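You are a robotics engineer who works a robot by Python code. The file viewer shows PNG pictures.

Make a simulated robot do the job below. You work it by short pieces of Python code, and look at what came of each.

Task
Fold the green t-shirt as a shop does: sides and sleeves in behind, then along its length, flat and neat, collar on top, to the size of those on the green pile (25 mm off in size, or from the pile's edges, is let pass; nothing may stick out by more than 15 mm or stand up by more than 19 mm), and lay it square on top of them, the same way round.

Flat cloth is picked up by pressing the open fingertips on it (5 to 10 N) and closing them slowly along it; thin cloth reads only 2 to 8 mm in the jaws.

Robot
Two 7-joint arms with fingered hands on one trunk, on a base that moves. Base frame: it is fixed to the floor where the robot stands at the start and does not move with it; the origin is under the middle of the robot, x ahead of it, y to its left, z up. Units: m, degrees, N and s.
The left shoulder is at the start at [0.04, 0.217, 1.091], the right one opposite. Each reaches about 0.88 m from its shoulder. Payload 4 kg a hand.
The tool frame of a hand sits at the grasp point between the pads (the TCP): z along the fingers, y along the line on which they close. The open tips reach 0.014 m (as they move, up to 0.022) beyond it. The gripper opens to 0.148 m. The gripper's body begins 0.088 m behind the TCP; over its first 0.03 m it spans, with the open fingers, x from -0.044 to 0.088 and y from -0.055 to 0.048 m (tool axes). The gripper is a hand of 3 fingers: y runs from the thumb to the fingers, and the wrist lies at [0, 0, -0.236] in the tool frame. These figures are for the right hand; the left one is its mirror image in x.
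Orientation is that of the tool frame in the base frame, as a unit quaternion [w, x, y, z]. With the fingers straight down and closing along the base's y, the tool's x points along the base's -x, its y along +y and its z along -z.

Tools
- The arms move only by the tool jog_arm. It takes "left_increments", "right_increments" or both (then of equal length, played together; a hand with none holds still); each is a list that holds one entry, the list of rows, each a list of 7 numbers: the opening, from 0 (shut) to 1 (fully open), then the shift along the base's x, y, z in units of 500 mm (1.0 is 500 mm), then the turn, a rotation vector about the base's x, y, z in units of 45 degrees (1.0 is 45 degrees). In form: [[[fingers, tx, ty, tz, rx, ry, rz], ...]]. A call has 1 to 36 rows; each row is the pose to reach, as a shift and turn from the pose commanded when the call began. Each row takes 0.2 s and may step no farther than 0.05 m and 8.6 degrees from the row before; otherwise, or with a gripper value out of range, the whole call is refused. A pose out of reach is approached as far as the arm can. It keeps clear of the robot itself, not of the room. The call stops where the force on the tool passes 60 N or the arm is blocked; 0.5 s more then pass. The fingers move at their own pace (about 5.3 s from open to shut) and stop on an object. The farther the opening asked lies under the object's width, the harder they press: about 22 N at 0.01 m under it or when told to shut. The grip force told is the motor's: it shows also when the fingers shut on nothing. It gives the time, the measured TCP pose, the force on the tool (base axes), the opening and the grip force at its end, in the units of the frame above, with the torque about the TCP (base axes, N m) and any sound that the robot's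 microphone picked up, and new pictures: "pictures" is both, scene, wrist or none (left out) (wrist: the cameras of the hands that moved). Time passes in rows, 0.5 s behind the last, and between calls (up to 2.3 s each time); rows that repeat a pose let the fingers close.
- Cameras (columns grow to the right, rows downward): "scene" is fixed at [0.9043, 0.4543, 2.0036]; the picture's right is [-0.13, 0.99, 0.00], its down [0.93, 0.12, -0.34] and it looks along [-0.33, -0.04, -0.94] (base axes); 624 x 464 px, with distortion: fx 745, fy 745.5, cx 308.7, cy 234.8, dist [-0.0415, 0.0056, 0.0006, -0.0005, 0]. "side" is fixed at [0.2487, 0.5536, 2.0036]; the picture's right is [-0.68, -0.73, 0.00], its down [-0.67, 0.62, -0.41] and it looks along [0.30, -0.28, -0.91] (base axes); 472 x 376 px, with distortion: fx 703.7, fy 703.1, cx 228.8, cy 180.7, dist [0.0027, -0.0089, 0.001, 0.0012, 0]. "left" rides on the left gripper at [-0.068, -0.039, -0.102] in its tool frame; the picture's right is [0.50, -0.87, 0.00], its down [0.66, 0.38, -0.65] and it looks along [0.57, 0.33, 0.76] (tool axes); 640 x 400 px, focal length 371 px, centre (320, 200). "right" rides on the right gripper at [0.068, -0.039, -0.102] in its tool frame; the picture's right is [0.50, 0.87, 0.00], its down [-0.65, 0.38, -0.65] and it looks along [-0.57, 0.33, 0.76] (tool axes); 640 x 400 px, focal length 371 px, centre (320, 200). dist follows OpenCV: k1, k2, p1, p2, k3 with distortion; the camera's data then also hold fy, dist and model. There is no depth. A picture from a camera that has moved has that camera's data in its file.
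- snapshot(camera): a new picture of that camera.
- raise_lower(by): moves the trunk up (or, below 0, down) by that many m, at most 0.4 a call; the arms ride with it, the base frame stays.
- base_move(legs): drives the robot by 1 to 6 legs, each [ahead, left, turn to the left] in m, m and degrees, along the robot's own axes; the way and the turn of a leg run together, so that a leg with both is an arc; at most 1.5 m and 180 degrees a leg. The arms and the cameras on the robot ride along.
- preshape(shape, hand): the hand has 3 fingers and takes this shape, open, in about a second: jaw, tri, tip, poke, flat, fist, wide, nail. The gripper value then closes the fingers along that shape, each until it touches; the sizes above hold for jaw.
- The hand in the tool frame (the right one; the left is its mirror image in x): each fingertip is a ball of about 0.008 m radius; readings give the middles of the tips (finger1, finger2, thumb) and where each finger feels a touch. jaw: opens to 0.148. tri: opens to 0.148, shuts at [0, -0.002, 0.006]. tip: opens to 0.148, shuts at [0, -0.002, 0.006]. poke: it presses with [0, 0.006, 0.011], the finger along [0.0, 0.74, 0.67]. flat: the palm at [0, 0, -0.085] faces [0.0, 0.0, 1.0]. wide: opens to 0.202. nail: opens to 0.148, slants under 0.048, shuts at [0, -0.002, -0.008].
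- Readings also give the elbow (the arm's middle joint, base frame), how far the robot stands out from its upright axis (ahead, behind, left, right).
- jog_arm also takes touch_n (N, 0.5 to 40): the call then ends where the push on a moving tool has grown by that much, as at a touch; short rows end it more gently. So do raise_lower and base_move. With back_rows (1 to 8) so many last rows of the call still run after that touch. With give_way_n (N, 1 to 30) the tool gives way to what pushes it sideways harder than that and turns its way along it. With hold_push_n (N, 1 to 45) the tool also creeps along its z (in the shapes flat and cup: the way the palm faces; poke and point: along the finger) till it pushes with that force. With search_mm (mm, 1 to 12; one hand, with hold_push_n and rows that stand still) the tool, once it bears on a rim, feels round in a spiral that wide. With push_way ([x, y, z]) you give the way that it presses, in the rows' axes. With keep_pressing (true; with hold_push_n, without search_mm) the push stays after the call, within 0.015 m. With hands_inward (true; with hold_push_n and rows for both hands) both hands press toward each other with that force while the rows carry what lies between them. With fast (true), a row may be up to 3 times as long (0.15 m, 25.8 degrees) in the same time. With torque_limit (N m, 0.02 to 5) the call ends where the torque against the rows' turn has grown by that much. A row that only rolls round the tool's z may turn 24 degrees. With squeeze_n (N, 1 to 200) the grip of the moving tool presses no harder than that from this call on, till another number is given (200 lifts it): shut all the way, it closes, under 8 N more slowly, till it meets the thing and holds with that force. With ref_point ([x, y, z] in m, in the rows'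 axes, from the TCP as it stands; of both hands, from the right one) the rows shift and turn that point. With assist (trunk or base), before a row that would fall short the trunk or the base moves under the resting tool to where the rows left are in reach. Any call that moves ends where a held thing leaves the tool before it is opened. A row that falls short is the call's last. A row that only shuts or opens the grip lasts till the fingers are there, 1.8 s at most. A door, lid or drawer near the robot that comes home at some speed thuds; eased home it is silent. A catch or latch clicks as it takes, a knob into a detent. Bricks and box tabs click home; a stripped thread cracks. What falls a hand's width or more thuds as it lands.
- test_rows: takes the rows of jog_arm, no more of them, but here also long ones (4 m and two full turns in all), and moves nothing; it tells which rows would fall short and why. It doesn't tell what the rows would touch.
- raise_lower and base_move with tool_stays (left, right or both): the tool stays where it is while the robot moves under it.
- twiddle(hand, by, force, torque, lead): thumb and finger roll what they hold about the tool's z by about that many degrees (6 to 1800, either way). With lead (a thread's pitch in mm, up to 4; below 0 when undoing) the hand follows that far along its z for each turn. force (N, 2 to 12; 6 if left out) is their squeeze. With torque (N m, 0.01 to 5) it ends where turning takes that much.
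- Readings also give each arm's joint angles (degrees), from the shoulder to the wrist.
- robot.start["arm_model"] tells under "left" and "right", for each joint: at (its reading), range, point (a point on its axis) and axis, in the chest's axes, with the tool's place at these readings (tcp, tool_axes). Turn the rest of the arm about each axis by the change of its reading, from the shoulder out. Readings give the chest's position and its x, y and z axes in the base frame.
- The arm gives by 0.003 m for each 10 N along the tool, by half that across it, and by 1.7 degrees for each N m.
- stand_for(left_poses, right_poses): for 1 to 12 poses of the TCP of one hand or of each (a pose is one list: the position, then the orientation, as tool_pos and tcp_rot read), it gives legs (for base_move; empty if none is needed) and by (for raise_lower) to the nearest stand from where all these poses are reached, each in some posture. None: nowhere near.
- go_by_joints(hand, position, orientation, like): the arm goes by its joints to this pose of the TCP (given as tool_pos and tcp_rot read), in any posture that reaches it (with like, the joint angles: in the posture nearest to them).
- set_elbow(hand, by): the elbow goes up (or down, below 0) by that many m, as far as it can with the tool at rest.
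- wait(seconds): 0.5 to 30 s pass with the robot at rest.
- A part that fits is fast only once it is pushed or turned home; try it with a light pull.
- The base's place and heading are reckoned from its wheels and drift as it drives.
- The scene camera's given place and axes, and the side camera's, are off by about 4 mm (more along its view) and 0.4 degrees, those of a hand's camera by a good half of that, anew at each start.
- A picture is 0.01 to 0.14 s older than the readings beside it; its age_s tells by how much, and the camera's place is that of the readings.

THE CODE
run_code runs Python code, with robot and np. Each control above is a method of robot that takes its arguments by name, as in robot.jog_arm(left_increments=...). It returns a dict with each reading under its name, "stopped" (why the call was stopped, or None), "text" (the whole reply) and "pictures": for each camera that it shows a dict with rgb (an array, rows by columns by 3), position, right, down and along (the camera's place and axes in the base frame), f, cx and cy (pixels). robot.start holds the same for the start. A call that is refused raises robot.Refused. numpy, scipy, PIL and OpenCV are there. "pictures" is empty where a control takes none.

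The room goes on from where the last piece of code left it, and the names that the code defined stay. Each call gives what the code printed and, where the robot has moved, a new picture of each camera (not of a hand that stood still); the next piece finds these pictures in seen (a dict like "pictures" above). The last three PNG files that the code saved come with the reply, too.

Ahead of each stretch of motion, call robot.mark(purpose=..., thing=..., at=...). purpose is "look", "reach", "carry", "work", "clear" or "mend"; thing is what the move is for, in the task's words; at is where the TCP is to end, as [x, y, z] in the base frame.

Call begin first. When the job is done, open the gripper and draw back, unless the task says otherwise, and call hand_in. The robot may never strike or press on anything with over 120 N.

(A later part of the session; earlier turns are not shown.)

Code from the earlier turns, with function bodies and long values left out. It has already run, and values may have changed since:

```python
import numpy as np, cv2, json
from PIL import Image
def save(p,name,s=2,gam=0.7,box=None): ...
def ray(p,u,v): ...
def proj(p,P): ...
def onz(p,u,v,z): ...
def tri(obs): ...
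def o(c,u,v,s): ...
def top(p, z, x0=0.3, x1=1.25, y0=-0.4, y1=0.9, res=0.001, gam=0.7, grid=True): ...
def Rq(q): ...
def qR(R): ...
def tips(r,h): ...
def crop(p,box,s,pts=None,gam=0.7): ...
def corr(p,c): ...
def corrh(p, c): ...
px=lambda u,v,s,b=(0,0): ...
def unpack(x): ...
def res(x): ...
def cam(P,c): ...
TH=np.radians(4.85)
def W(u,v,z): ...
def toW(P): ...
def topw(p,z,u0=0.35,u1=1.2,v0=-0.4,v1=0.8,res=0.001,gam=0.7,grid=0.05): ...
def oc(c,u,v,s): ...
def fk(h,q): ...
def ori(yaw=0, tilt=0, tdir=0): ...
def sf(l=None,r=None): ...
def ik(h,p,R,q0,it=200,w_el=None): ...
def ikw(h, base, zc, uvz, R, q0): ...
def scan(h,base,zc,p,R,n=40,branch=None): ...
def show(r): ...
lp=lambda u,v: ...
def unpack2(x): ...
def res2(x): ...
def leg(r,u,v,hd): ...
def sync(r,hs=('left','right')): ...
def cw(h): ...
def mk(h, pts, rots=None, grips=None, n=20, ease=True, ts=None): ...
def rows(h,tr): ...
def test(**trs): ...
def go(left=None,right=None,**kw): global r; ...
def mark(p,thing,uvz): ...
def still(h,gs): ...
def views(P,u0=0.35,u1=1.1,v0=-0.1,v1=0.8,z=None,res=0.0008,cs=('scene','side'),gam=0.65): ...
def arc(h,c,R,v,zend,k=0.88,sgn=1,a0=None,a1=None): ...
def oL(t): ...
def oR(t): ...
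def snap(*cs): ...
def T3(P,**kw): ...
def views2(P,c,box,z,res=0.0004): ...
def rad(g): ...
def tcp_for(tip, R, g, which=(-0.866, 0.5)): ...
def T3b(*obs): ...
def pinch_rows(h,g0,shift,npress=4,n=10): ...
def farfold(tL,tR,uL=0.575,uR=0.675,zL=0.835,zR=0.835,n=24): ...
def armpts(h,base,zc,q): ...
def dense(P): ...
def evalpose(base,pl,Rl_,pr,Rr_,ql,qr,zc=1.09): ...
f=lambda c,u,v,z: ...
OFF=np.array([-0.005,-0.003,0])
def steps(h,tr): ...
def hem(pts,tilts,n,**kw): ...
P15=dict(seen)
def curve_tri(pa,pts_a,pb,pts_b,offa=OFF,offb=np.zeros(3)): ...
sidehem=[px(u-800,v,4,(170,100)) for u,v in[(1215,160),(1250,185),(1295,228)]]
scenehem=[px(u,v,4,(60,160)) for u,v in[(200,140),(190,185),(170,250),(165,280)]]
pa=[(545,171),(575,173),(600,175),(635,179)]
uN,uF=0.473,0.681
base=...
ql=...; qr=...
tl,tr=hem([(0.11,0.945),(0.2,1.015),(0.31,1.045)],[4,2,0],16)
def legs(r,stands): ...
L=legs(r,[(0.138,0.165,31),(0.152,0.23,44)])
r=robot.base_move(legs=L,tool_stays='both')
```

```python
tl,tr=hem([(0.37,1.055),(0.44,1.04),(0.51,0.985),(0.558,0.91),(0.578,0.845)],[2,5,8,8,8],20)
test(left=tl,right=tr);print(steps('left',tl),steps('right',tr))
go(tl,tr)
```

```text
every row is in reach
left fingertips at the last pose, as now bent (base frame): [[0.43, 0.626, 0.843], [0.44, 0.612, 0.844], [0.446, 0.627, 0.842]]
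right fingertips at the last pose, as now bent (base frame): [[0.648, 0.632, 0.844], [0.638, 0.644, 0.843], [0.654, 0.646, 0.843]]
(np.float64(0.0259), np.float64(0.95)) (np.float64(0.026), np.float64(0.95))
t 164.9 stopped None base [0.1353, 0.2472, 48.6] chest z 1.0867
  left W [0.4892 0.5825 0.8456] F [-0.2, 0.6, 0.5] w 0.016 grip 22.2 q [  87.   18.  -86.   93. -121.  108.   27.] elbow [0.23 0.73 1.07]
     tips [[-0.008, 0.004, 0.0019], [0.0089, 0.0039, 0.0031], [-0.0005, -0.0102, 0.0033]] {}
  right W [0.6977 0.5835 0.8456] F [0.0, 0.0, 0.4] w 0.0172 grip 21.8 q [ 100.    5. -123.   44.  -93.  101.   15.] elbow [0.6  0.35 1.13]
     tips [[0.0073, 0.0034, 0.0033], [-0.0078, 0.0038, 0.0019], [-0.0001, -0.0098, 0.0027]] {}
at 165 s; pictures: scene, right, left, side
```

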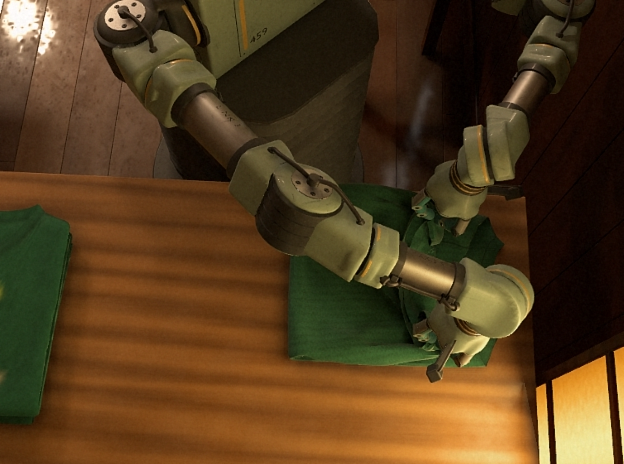

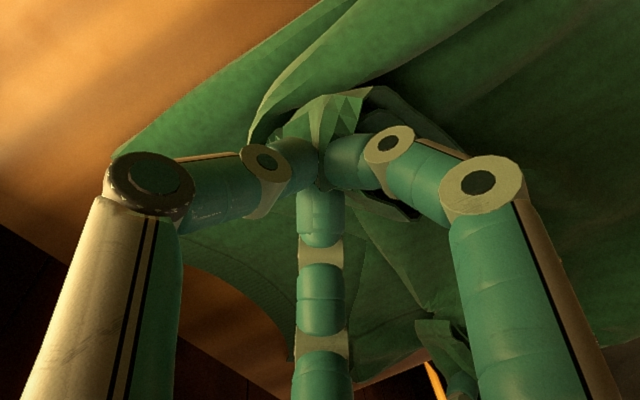

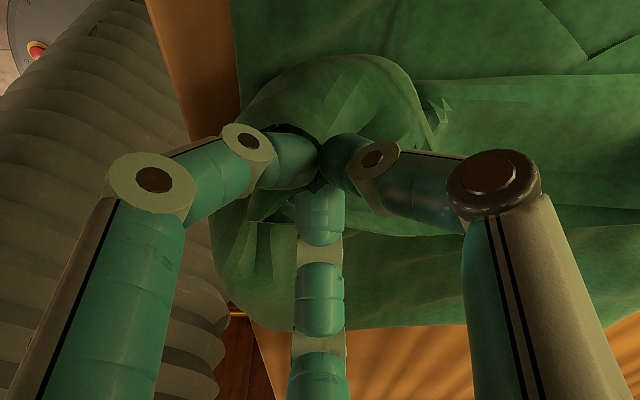

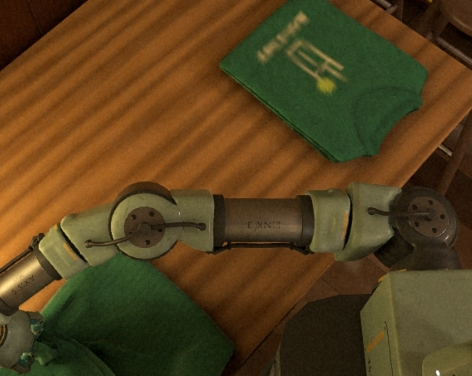

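```python
P16=dict(seen)
Image.fromarray(np.hstack([topw(cam(P16,c),0.795,0.38,0.78,0.28,0.74,0.0005,0.5,0.02) for c in('scene','side')])).save('a.png')
Image.fromarray(crop(P16['left'],(160,0,640,400),3,gam=0.55)).save('b.png')
```

```text
at 165 s; pictures: a.png, b.png
```

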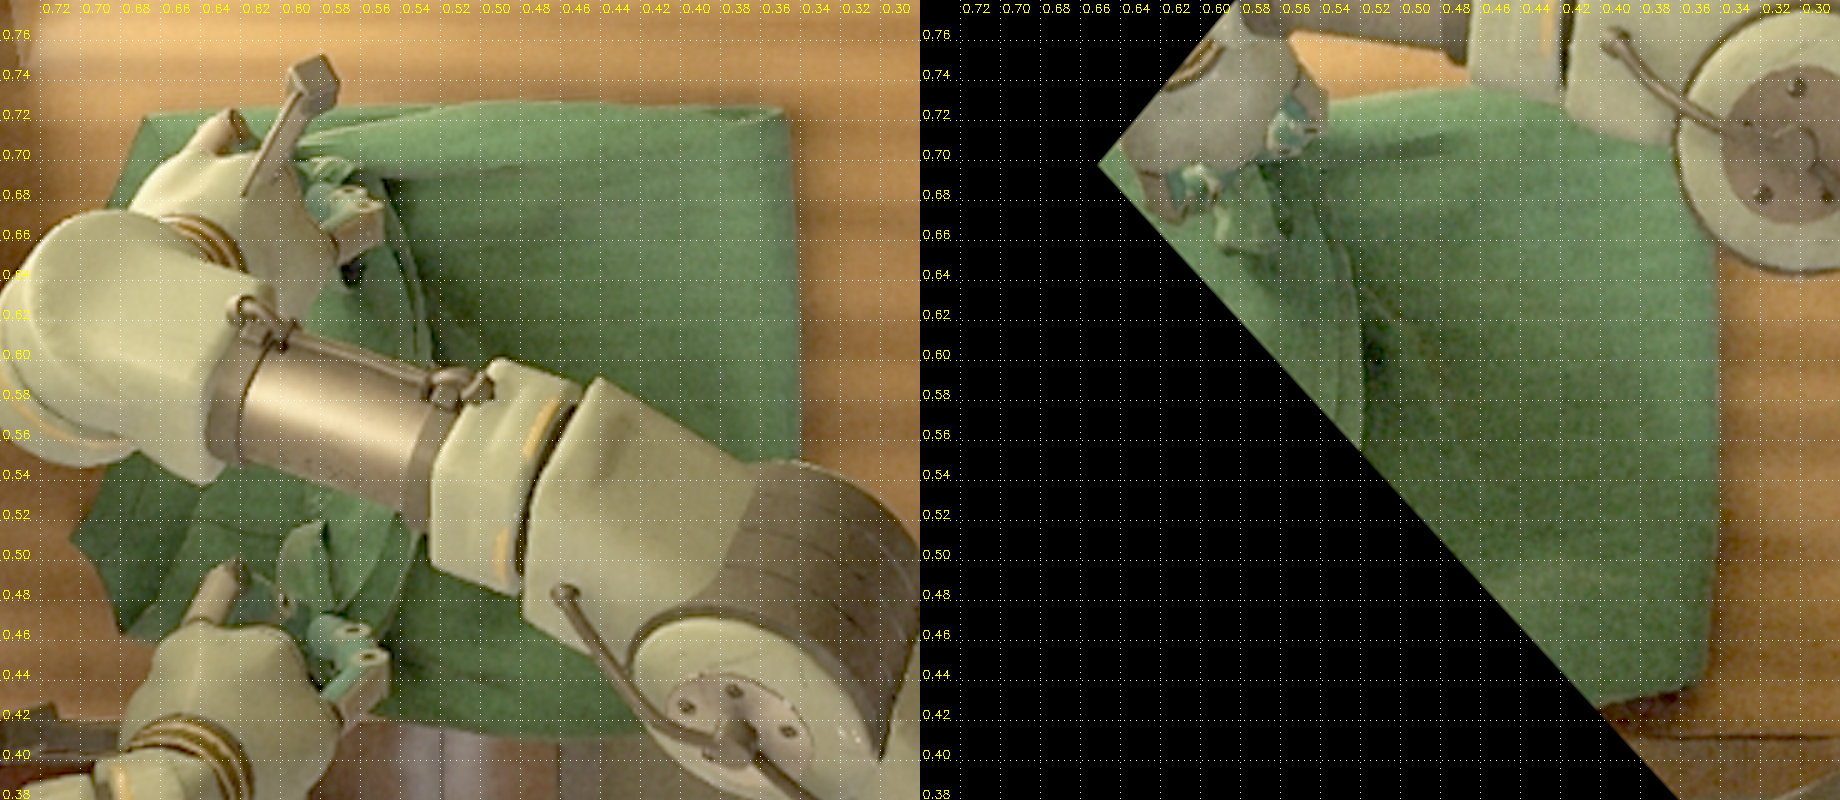

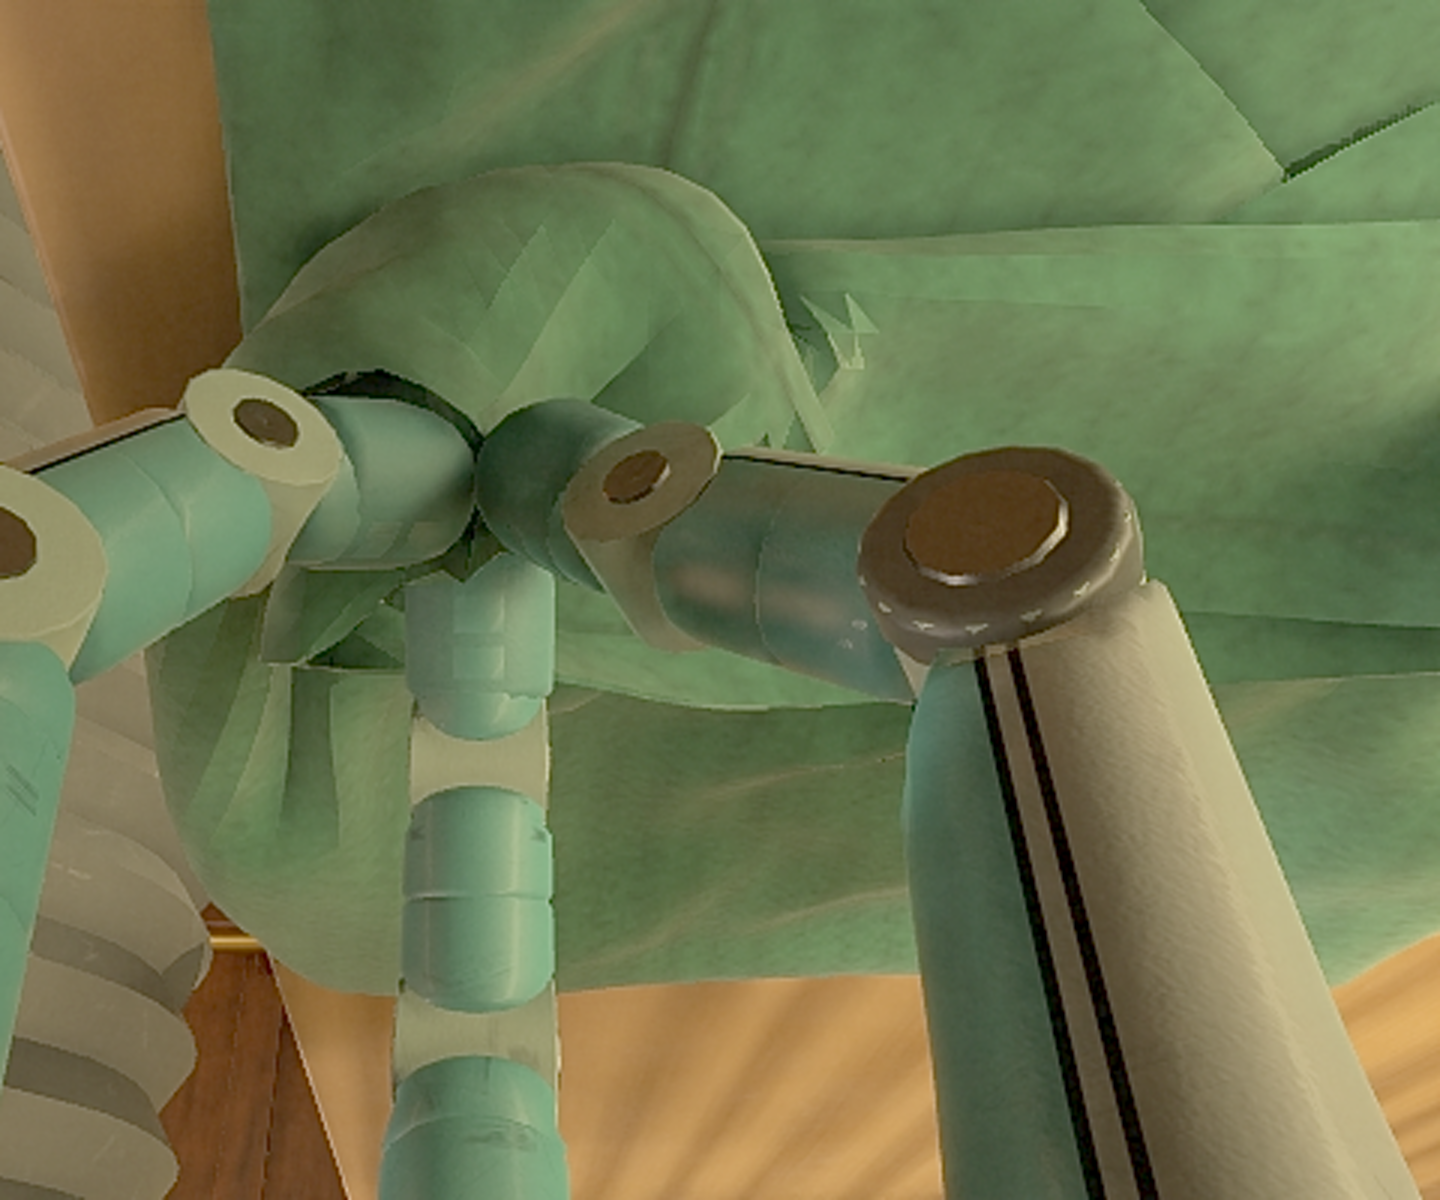

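```python
GS=0.42;wh=(0.866,0.5)
RS=ori(120,26,90)
ts=np.array([0,4,10,14,22])/22
pl,pr=cw('left'),cw('right')
tl=mk('left',[(0.503,0.585,0.838),(0.503,0.59,0.838),(0.505,0.59,0.875),tcp_for((0.515,0.46,0.865),RS,GS,wh)],[ori(120,8,-90),ori(120,4,-90),ori(120),RS],[0,0.25,0.3,GS],n=22,ts=ts,ease=False)
tr=mk('right',[(0.693,0.585,0.838),(0.693,0.59,0.838),(0.693,0.59,0.875),tcp_for((0.68,0.46,0.865),RS,GS,wh)],[ori(120,8,-90),ori(120,4,-90),ori(120),RS],[0,0.25,0.3,GS],n=22,ts=ts,ease=False)
test(left=tl,right=tr);print(steps('left',tl),steps('right',tr))
ql,qr,s=evalpose((0.152,0.232,44),tl[-1][0],RS,tr[-1][0],RS,r['left_joint angles'],r['right_joint angles']);print(s,ql.round(),qr.round())
```

```text
every row is in reach
left fingertips at the last pose, as now bent (base frame): [[0.467, 0.544, 0.896], [0.476, 0.532, 0.889], [0.483, 0.546, 0.895]]
right fingertips at the last pose, as now bent (base frame): [[0.641, 0.548, 0.89], [0.631, 0.559, 0.896], [0.647, 0.56, 0.897]]
(np.float64(0.0198), np.float64(3.25)) (np.float64(0.0199), np.float64(3.25))
err 0.000 0.000 arms 0.165 column 0.182 0.325 Lelbow v 0.60 [ 102.   -8. -100.   95. -135.  123.   45.] [ 105.   46. -109.  104. -104.   63.   54.]
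at 165 s; pictures: scene, side
```

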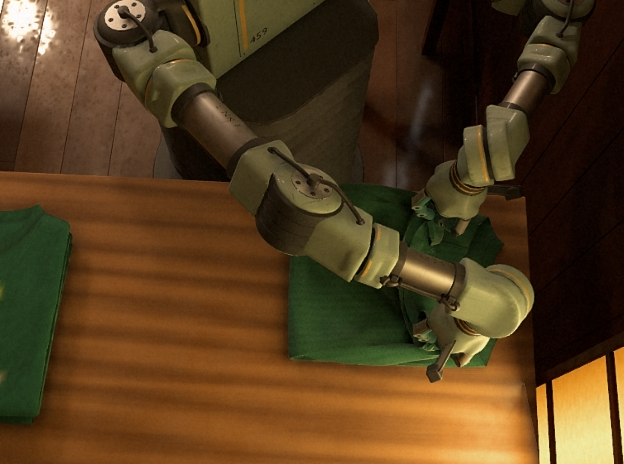

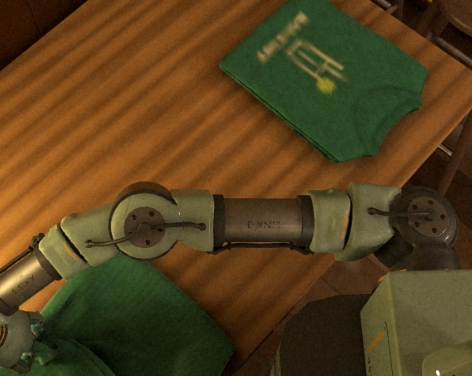

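```python
tl=mk('left',[(0.503,0.585,0.838),(0.503,0.59,0.838),(0.505,0.59,0.875),tcp_for((0.508,0.46,0.865),RS,GS,wh)],[ori(120,8,-90),ori(120,4,-90),ori(120),RS],[0,0.25,0.3,GS],n=22,ts=ts,ease=False)
tr=mk('right',[(0.693,0.585,0.838),(0.693,0.59,0.838),(0.693,0.59,0.875),tcp_for((0.685,0.46,0.865),RS,GS,wh)],[ori(120,8,-90),ori(120,4,-90),ori(120),RS],[0,0.25,0.3,GS],n=22,ts=ts,ease=False)
mark('clear','hem of the green t-shirt',tr[-1][0])
go(tl,tr)
```

```text
t 170.1 stopped None base [0.1353, 0.2472, 48.6] chest z 1.0874
  left W [0.5117 0.4972 0.8953] F [0.3, 0.3, 0.3] w 0.0601 grip 0.0 q [ 103.   -7.  -99.   97. -136.  125.   45.] elbow [0.34 0.61 1.16]
     tips [[-0.0329, 0.019, 0.0056], [0.0326, 0.0185, 0.006], [0.0001, -0.0392, 0.0063]] {}
  right W [0.6889 0.4972 0.8962] F [-1.1, -1.5, -0.5] w 0.0608 grip 0.1 q [ 106.   46. -110.  103. -102.   63.   53.] elbow [0.69 0.11 1.16]
     tips [[0.0324, 0.0179, 0.0061], [-0.0345, 0.0183, 0.0062], [0.0002, -0.0393, 0.0065]] {}
at 170 s; pictures: scene, right, left, side
```

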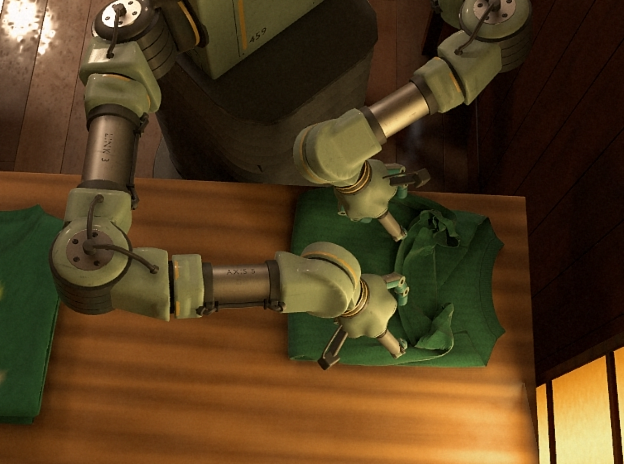

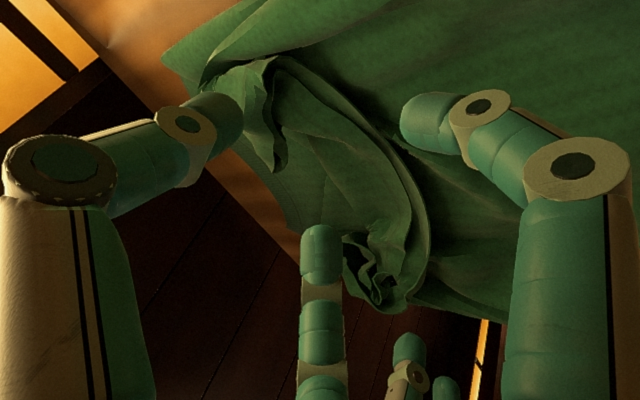

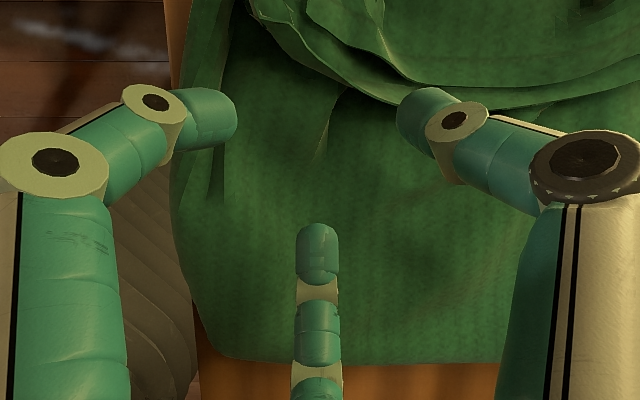

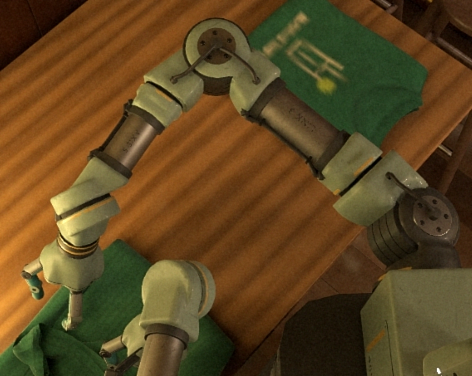

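```python
P17=dict(seen)
Image.fromarray(topw(cam(P17,'scene'),0.81,0.38,0.78,0.28,0.74,0.0004,0.5,0.02)).save('a.png')
Image.fromarray(crop(P17['left'],(0,0,640,400),2,gam=0.55)).save('b.png')
Image.fromarray(crop(P17['right'],(0,0,640,400),2,gam=0.55)).save('c.png')
```

```text
at 170 s; pictures: a.png, b.png, c.png
```

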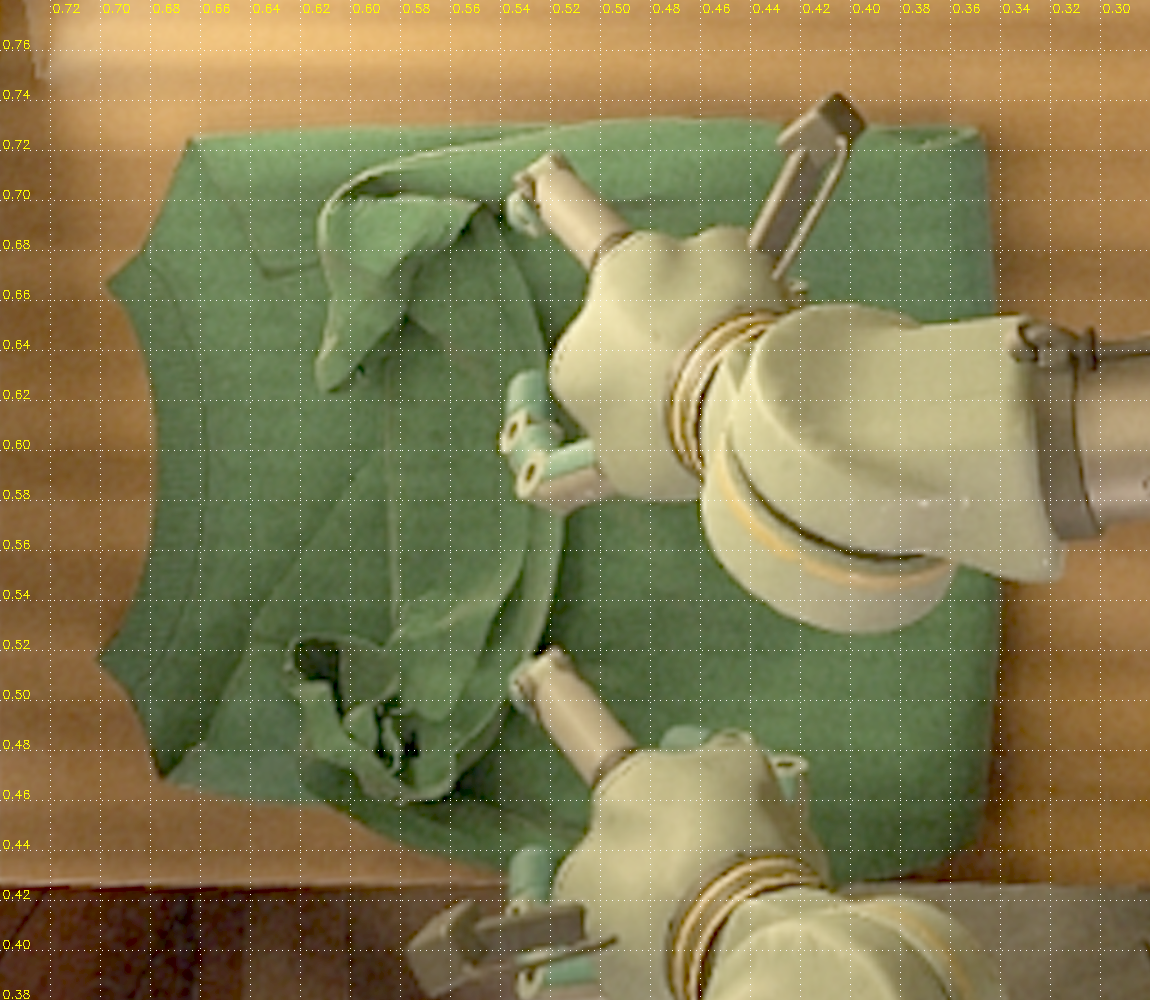

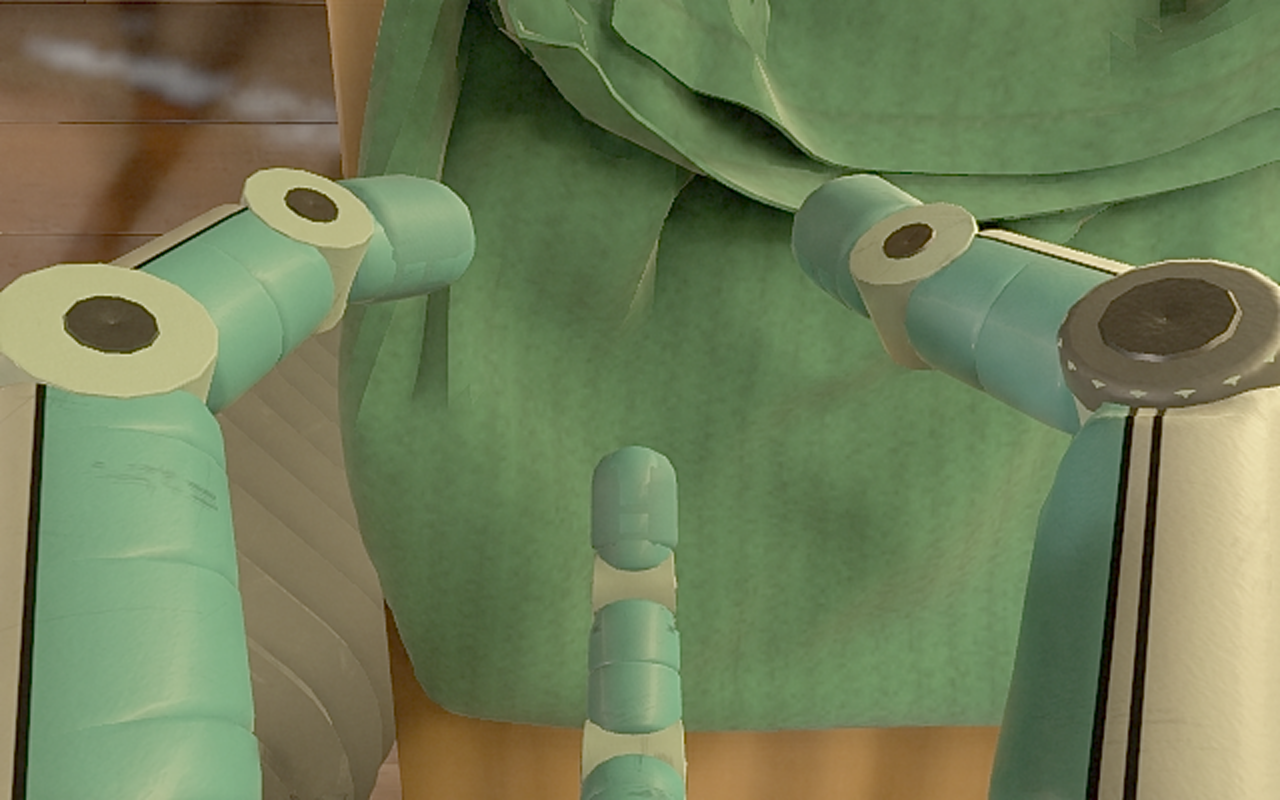

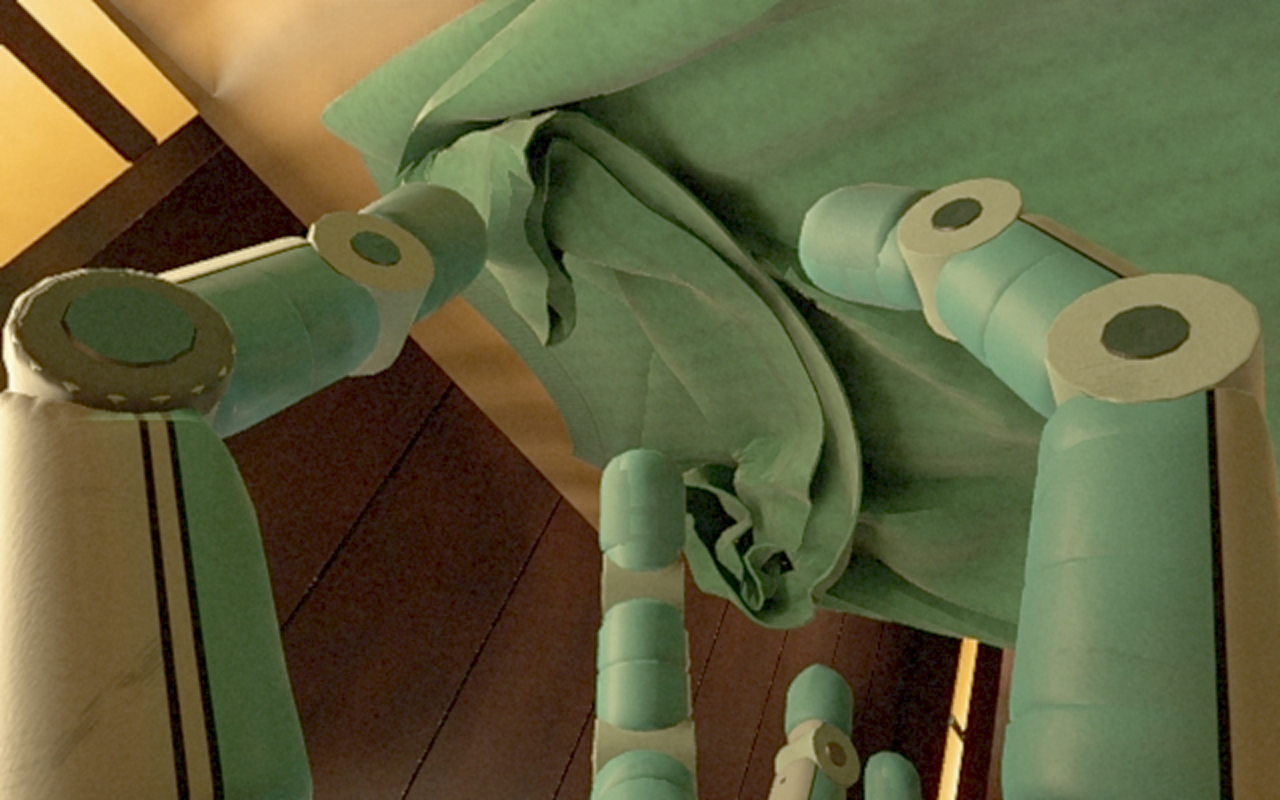

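```python
rc_=[px(u,v,2) for u,v in[(815,600),(848,560),(862,500),(855,430),(825,345),(780,280),(720,215),(640,155),(570,112)]]
curve_tri(cam(P17,'left'),[px(u,v,2) for u,v in[(640,110),(700,175),(760,203),(1000,222),(1100,205),(1200,183),(1275,165)]],cam(P17,'right'),rc_,OFF,OFF)
sc_=[proj(cam(P17,'scene'),W(u,v,0.81))[0] for u,v in[(0.462,0.562),(0.5,0.54),(0.52,0.523),(0.57,0.515),(0.635,0.521),(0.67,0.533),(0.697,0.548)]]
print('right vs scene');curve_tri(cam(P17,'right'),rc_,cam(P17,'scene'),sc_,OFF)
print('far corner',toW(tri([(cam(P17,'right'),*px(552,343,2)),(cam(P17,'scene'),*proj(cam(P17,'scene'),W(0.624,0.608,0.81))[0])])[0]))
print('table edge',toW(onz(cam(P17,'left'),163,0,0.782)),toW(onz(cam(P17,'left'),199,399,0.782)))
```

```text
(319.75, 54.75) [0.507 0.548 0.77 ] 0.08
(349.75, 87.25) [0.523 0.526 0.815] 3.24
(379.75, 101.25) [0.538 0.519 0.825] 3.21
(499.75, 110.75) [0.606 0.514 0.812] 0.3
(549.75, 102.25) [0.634 0.519 0.81 ] 0.34
(599.75, 91.25) [0.66  0.525 0.812] 0.7
(637.25, 82.25) [0.676 0.529 0.816] 0.22
right vs scene
(407.25, 299.75) [0.574 0.51  0.884] 0.17
(423.75, 279.75) [0.55  0.515 0.856] 0.04
(430.75, 249.75) [0.546 0.518 0.83 ] 0.07
(427.25, 214.75) [0.571 0.514 0.819] 0.19
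(412.25, 172.25) [0.598 0.518 0.804] 0.12
(389.75, 139.75) [0.628 0.521 0.805] 0.43
(359.75, 107.25) [0.655 0.529 0.806] 0.33
(319.75, 77.25) [0.682 0.54  0.809] 0.13
(284.75, 55.75) [0.703 0.548 0.815] 2.76
far corner [0.6325 0.6071 0.8251]
table edge [0.4201 0.5793 0.782 ] [0.4179 0.2967 0.782 ]
at 170 s; pictures: none, as the robot has not moved
```

```python
wp=[(0.492,0.815),(0.513,0.801),(0.55,0.801),(0.588,0.808),(0.635,0.804)]
ts=np.array([0,5,8,12,17,23])/23
tl=mk('left',[tcp_for((0.51,v,z+0.001),RS,GS,wh) for v,z in wp],n=23,ts=ts,ease=False)
tr=mk('right',[tcp_for((0.677,v,z),RS,GS,wh) for v,z in wp],n=23,ts=ts,ease=False)
test(left=tl,right=tr)
mark('work','smooth the hem of the green t-shirt flat',tr[-1][0])
go(tl,tr)
```

```text
every row is in reach
left fingertips at the last pose, as now bent (base frame): [[0.42, 0.73, 0.839], [0.457, 0.682, 0.814], [0.487, 0.736, 0.839]]
right fingertips at the last pose, as now bent (base frame): [[0.624, 0.697, 0.813], [0.586, 0.746, 0.838], [0.653, 0.751, 0.838]]
t 175.8 stopped None base [0.1353, 0.2472, 48.6] chest z 1.0874
  left W [0.5138 0.6722 0.8355] F [0.3, 0.1, -0.1] w 0.0612 grip 0.0 q [  97.   10. -107.   91. -139.  109.   33.] elbow [0.27 0.7  1.12]
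     tips [[-0.0329, 0.019, 0.0056], [0.034, 0.0188, 0.0049], [0.0001, -0.0392, 0.0063]] {}
  right W [0.6809 0.6726 0.8353] F [-1.5, -1.8, 0.0] w 0.0608 grip 0.0 q [  94.   18. -105.   66.  -98.   61.   44.] elbow [0.65 0.29 1.1 ]
     tips [[0.0324, 0.0179, 0.0061], [-0.0345, 0.0183, 0.0062], [0.0002, -0.0393, 0.0065]] {}
at 176 s; pictures: scene, right, left, side
```

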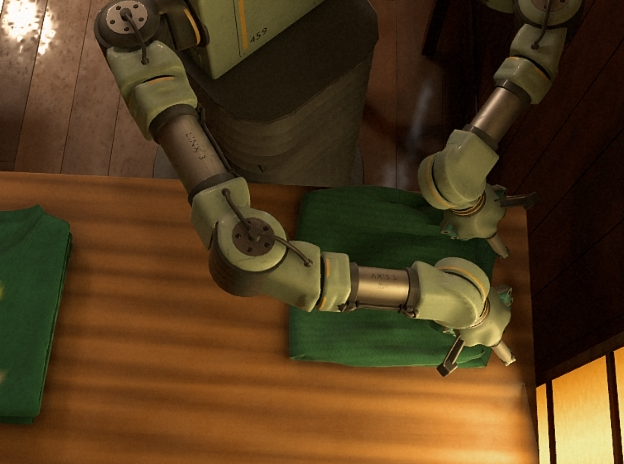

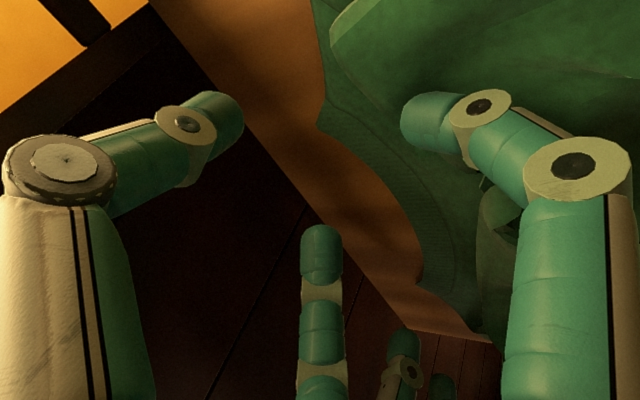

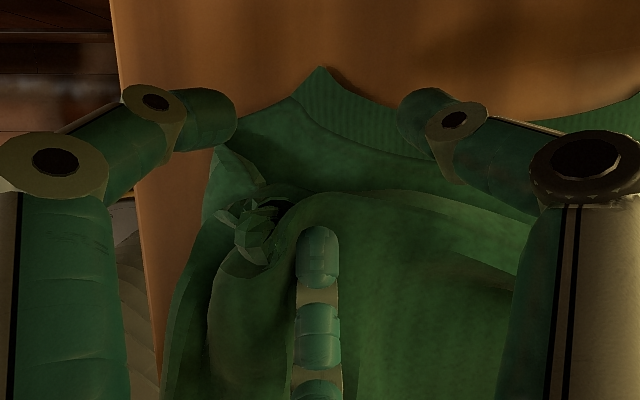

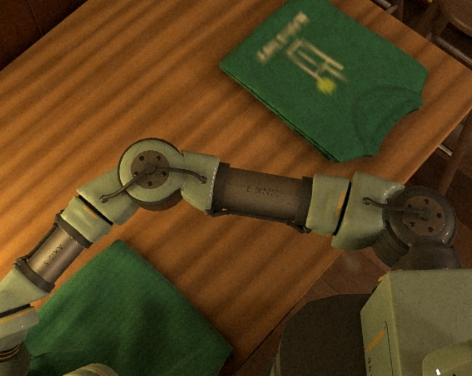

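```python
P18=dict(seen)
Image.fromarray(crop(P18['left'],(130,40,560,400),3,gam=0.45)).save('a.png')
Image.fromarray(crop(P18['right'],(280,0,640,400),3,gam=0.45)).save('b.png')
Image.fromarray(np.hstack([topw(cam(P18,'scene'),0.80,0.38,0.78,0.30,0.74,0.0005,0.5,0.02),topw(cam(P18,'left'),0.80,0.38,0.78,0.5,0.74,0.0005,0.45,0.02)])).save('c.png')
```

```text
at 176 s; pictures: a.png, b.png, c.png
```

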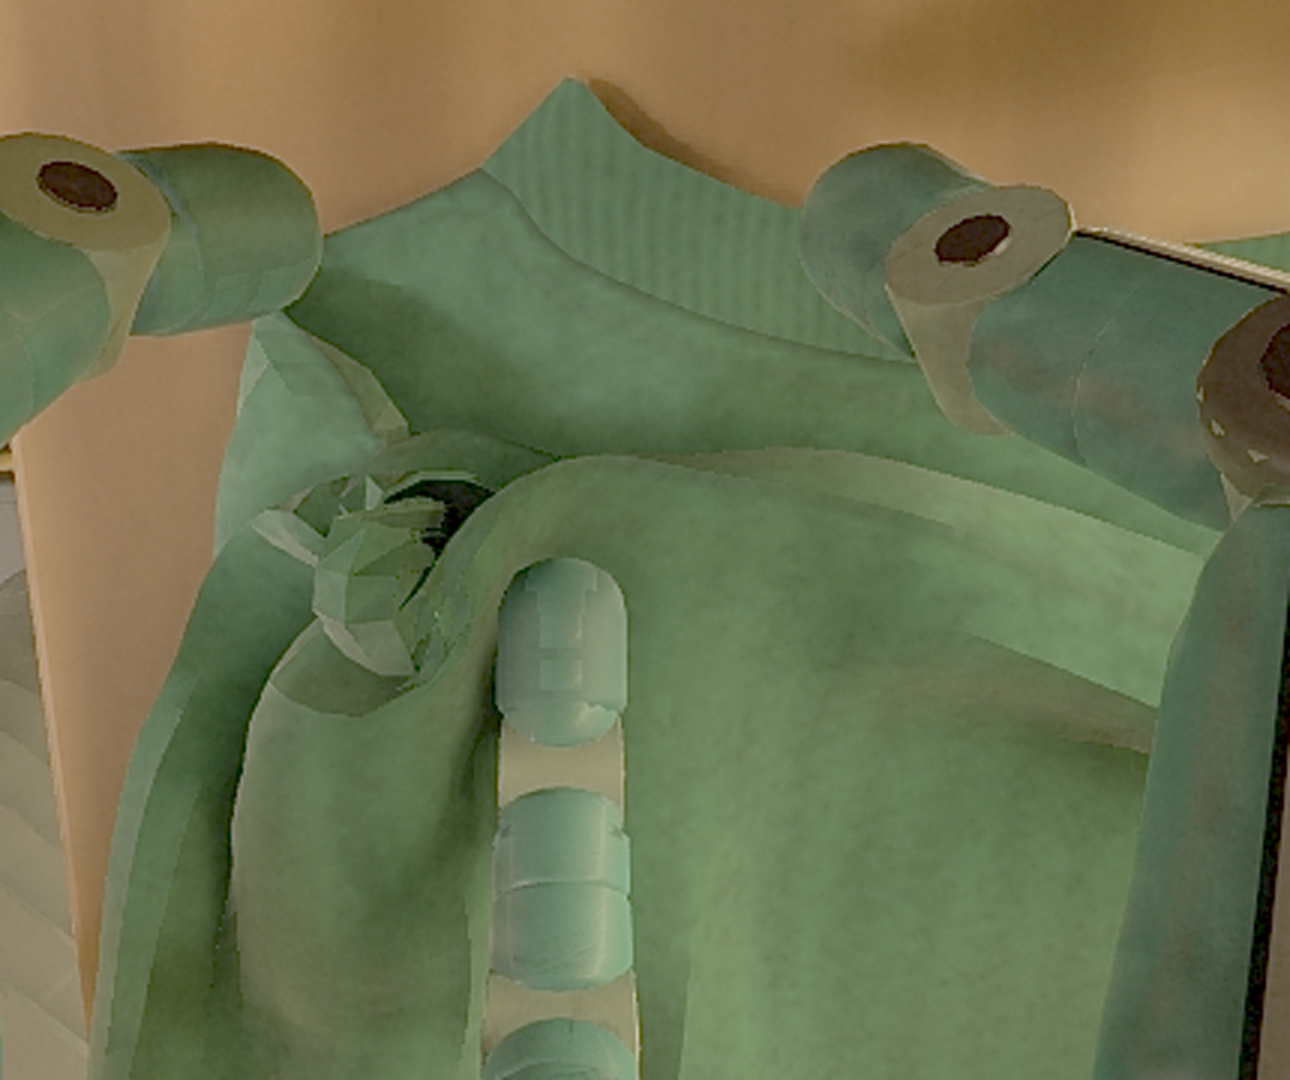

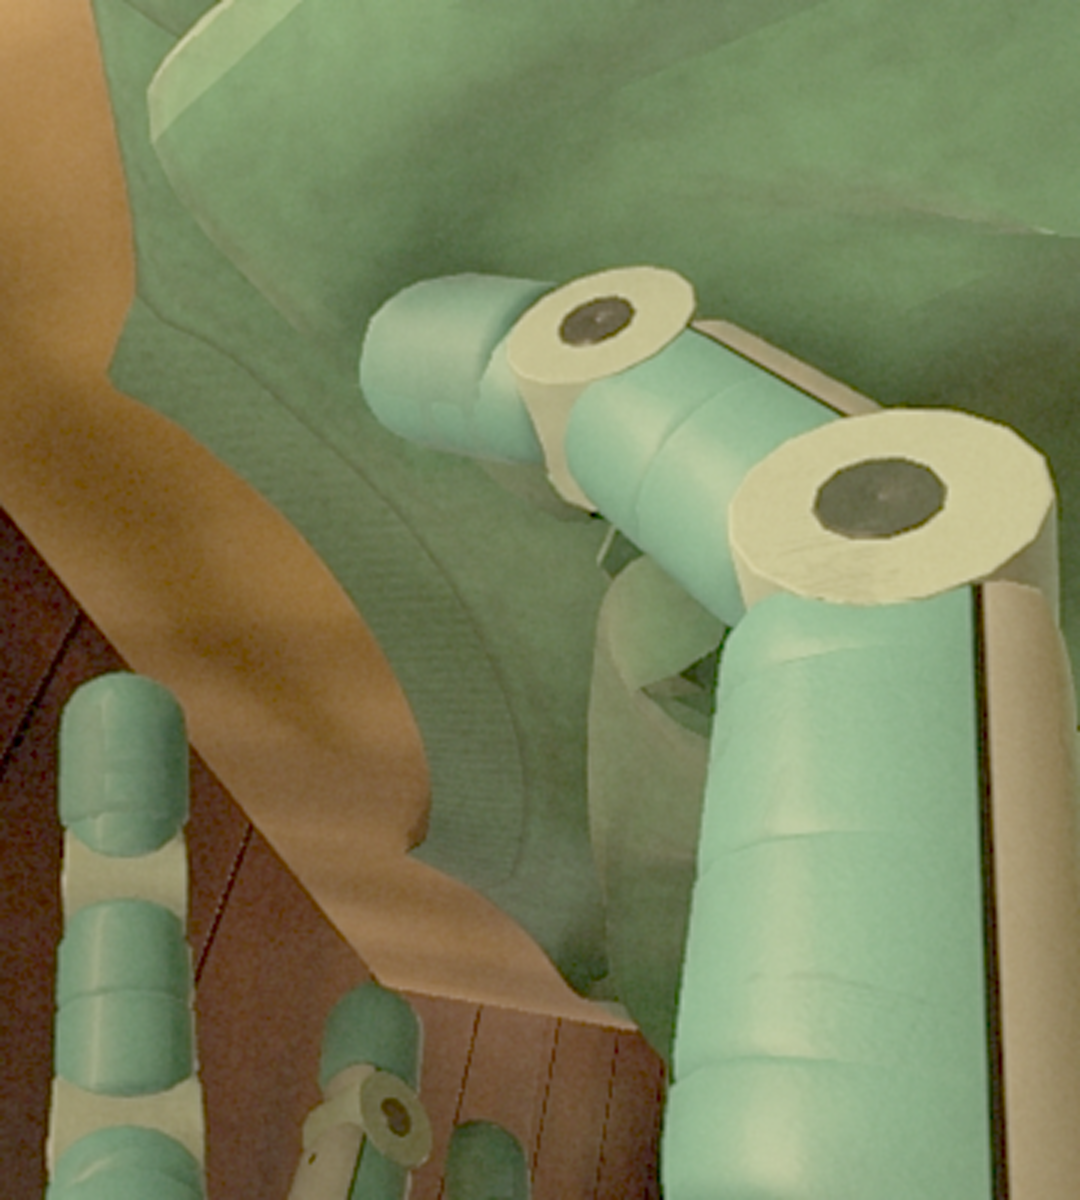

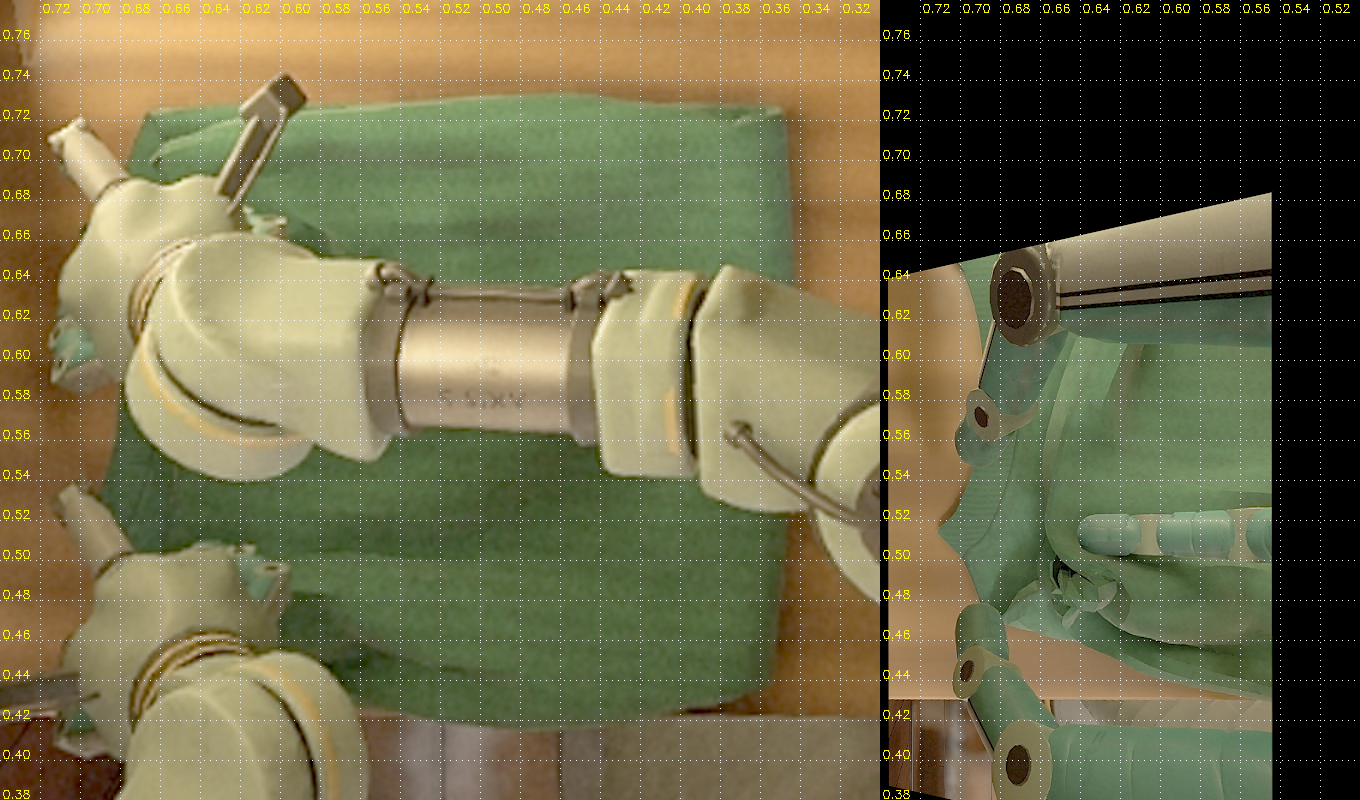

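```python
ts=np.array([0,7,10,20])/20
tl=mk('left',[tcp_for((0.503,0.675,0.802),RS,GS,wh),tcp_for((0.50,0.678,0.83),RS,GS,wh),(0.42,0.60,0.95)],[RS,RS,ori(120,10,90)],n=20,ts=ts,ease=False)
tr=mk('right',[tcp_for((0.675,0.668,0.802),RS,GS,wh),tcp_for((0.675,0.67,0.83),RS,GS,wh),(0.72,0.30,0.95)],[RS,RS,ori(90,10,90)],n=20,ts=ts,ease=False)
print(steps('left',tl),steps('right',tr));test(left=tl,right=tr)
go(tl,tr)
```

```text
(np.float64(0.025), np.float64(1.6)) (np.float64(0.0703), np.float64(3.39))
every row is in reach
left fingertips at the last pose, as now bent (base frame): [[0.336, 0.655, 0.948], [0.374, 0.601, 0.939], [0.403, 0.661, 0.948]]
right fingertips at the last pose, as now bent (base frame): [[0.679, 0.333, 0.939], [0.673, 0.398, 0.951], [0.734, 0.37, 0.945]]
Traceback (most recent call last):
  File "code76", line 6, in <module>
    go(tl,tr)
    ~~^^^^^^^
  File "code17", line 35, in go
    r=robot.jog_arm(**{h+'_increments':rows(h,t) for h,t in trs.items()},**kw)
Refused: row 17 steps farther than a row can; nothing moved
at 176 s; pictures: scene, side
```

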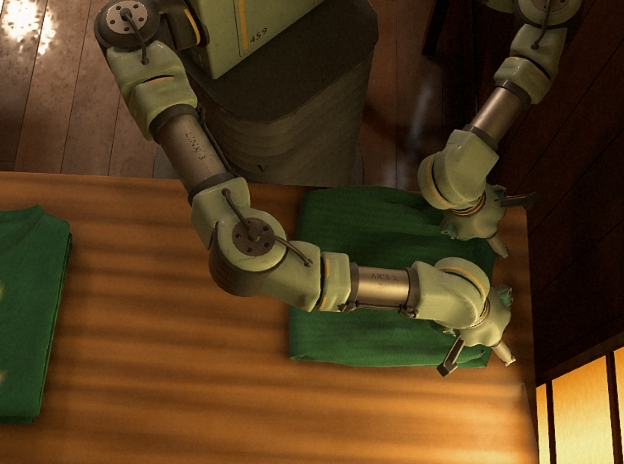

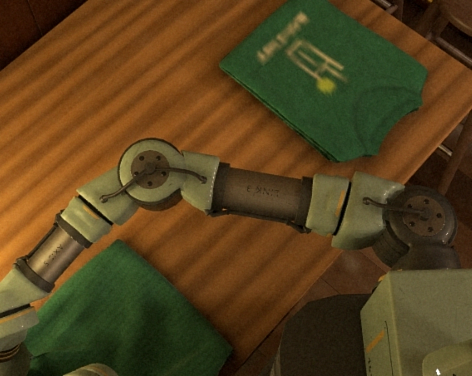

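```python
ts=np.array([0,7,10,26])/26
tl=mk('left',[tcp_for((0.503,0.675,0.802),RS,GS,wh),tcp_for((0.50,0.678,0.83),RS,GS,wh),(0.47,0.66,0.92)],[RS,RS,ori(120,20,90)],n=26,ts=ts,ease=False)
tr=mk('right',[tcp_for((0.675,0.668,0.802),RS,GS,wh),tcp_for((0.675,0.67,0.83),RS,GS,wh),(0.68,0.33,0.94)],[RS,RS,ori(90,15,90)],n=26,ts=ts,ease=False)
print(steps('left',tl),steps('right',tr));test(left=tl,right=tr)
go(tl,tr)
```

```text
(np.float64(0.0123), np.float64(0.38)) (np.float64(0.0424), np.float64(1.99))
every row is in reach
left fingertips at the last pose, as now bent (base frame): [[0.381, 0.719, 0.921], [0.419, 0.668, 0.902], [0.447, 0.725, 0.921]]
right fingertips at the last pose, as now bent (base frame): [[0.637, 0.36, 0.926], [0.631, 0.425, 0.944], [0.692, 0.397, 0.935]]
t 181.6 stopped None base [0.1353, 0.2472, 48.6] chest z 1.0882
  left W [0.4738 0.6654 0.9201] F [-0.5, 0.0, 0.1] w 0.0616 grip 0.0 q [ 105.   18. -101.   99. -130.  114.   28.] elbow [0.23 0.72 1.18]
     tips [[-0.0329, 0.019, 0.0056], [0.034, 0.0188, 0.0049], [0.0001, -0.0392, 0.0063]] {}
  right W [0.6841 0.3354 0.9407] F [-1.3, -0.4, 0.0] w 0.0608 grip 0.1 q [ 123.   64. -116.  118. -102.   85.   70.] elbow [ 0.67 -0.01  1.18]
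     tips [[0.0324, 0.0179, 0.0061], [-0.0345, 0.0183, 0.0062], [0.0002, -0.0393, 0.0065]] {}
at 182 s; pictures: scene, right, left, side
```

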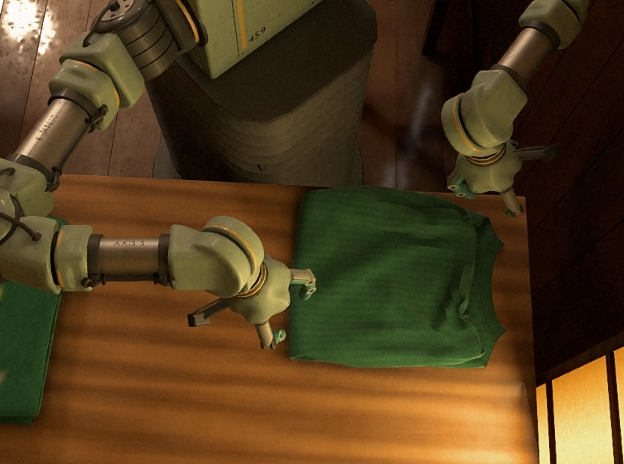

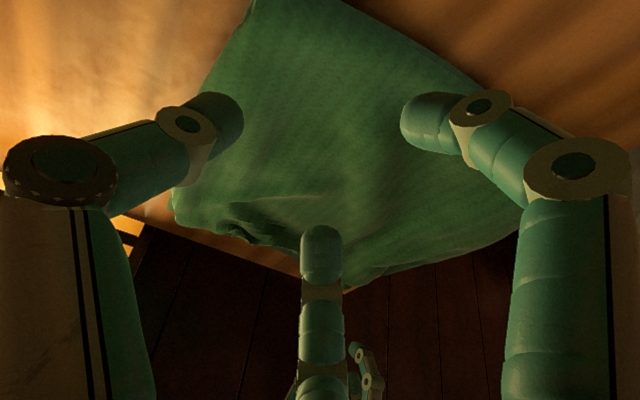

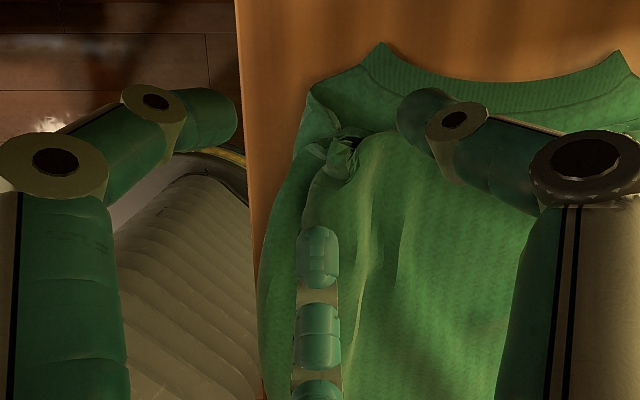

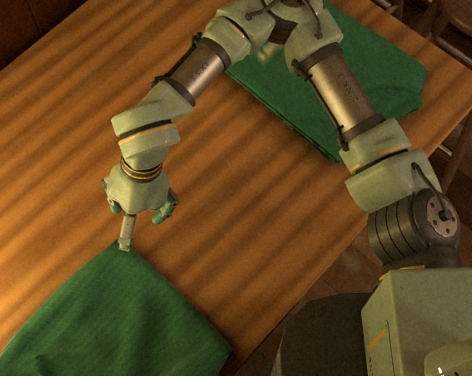

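```python
P19=dict(seen)
Image.fromarray(np.hstack([topw(cam(P19,c),0.80,0.38,0.78,0.30,0.74,0.0005,0.5,0.02) for c in('scene','side')])).save('a.png')
Image.fromarray(crop(P19['left'],(0,0,640,400),2,gam=0.5)).save('b.png')
Image.fromarray(crop(P19['right'],(0,0,640,400),2,gam=0.5)).save('c.png')
```

```text
at 182 s; pictures: a.png, b.png, c.png
```

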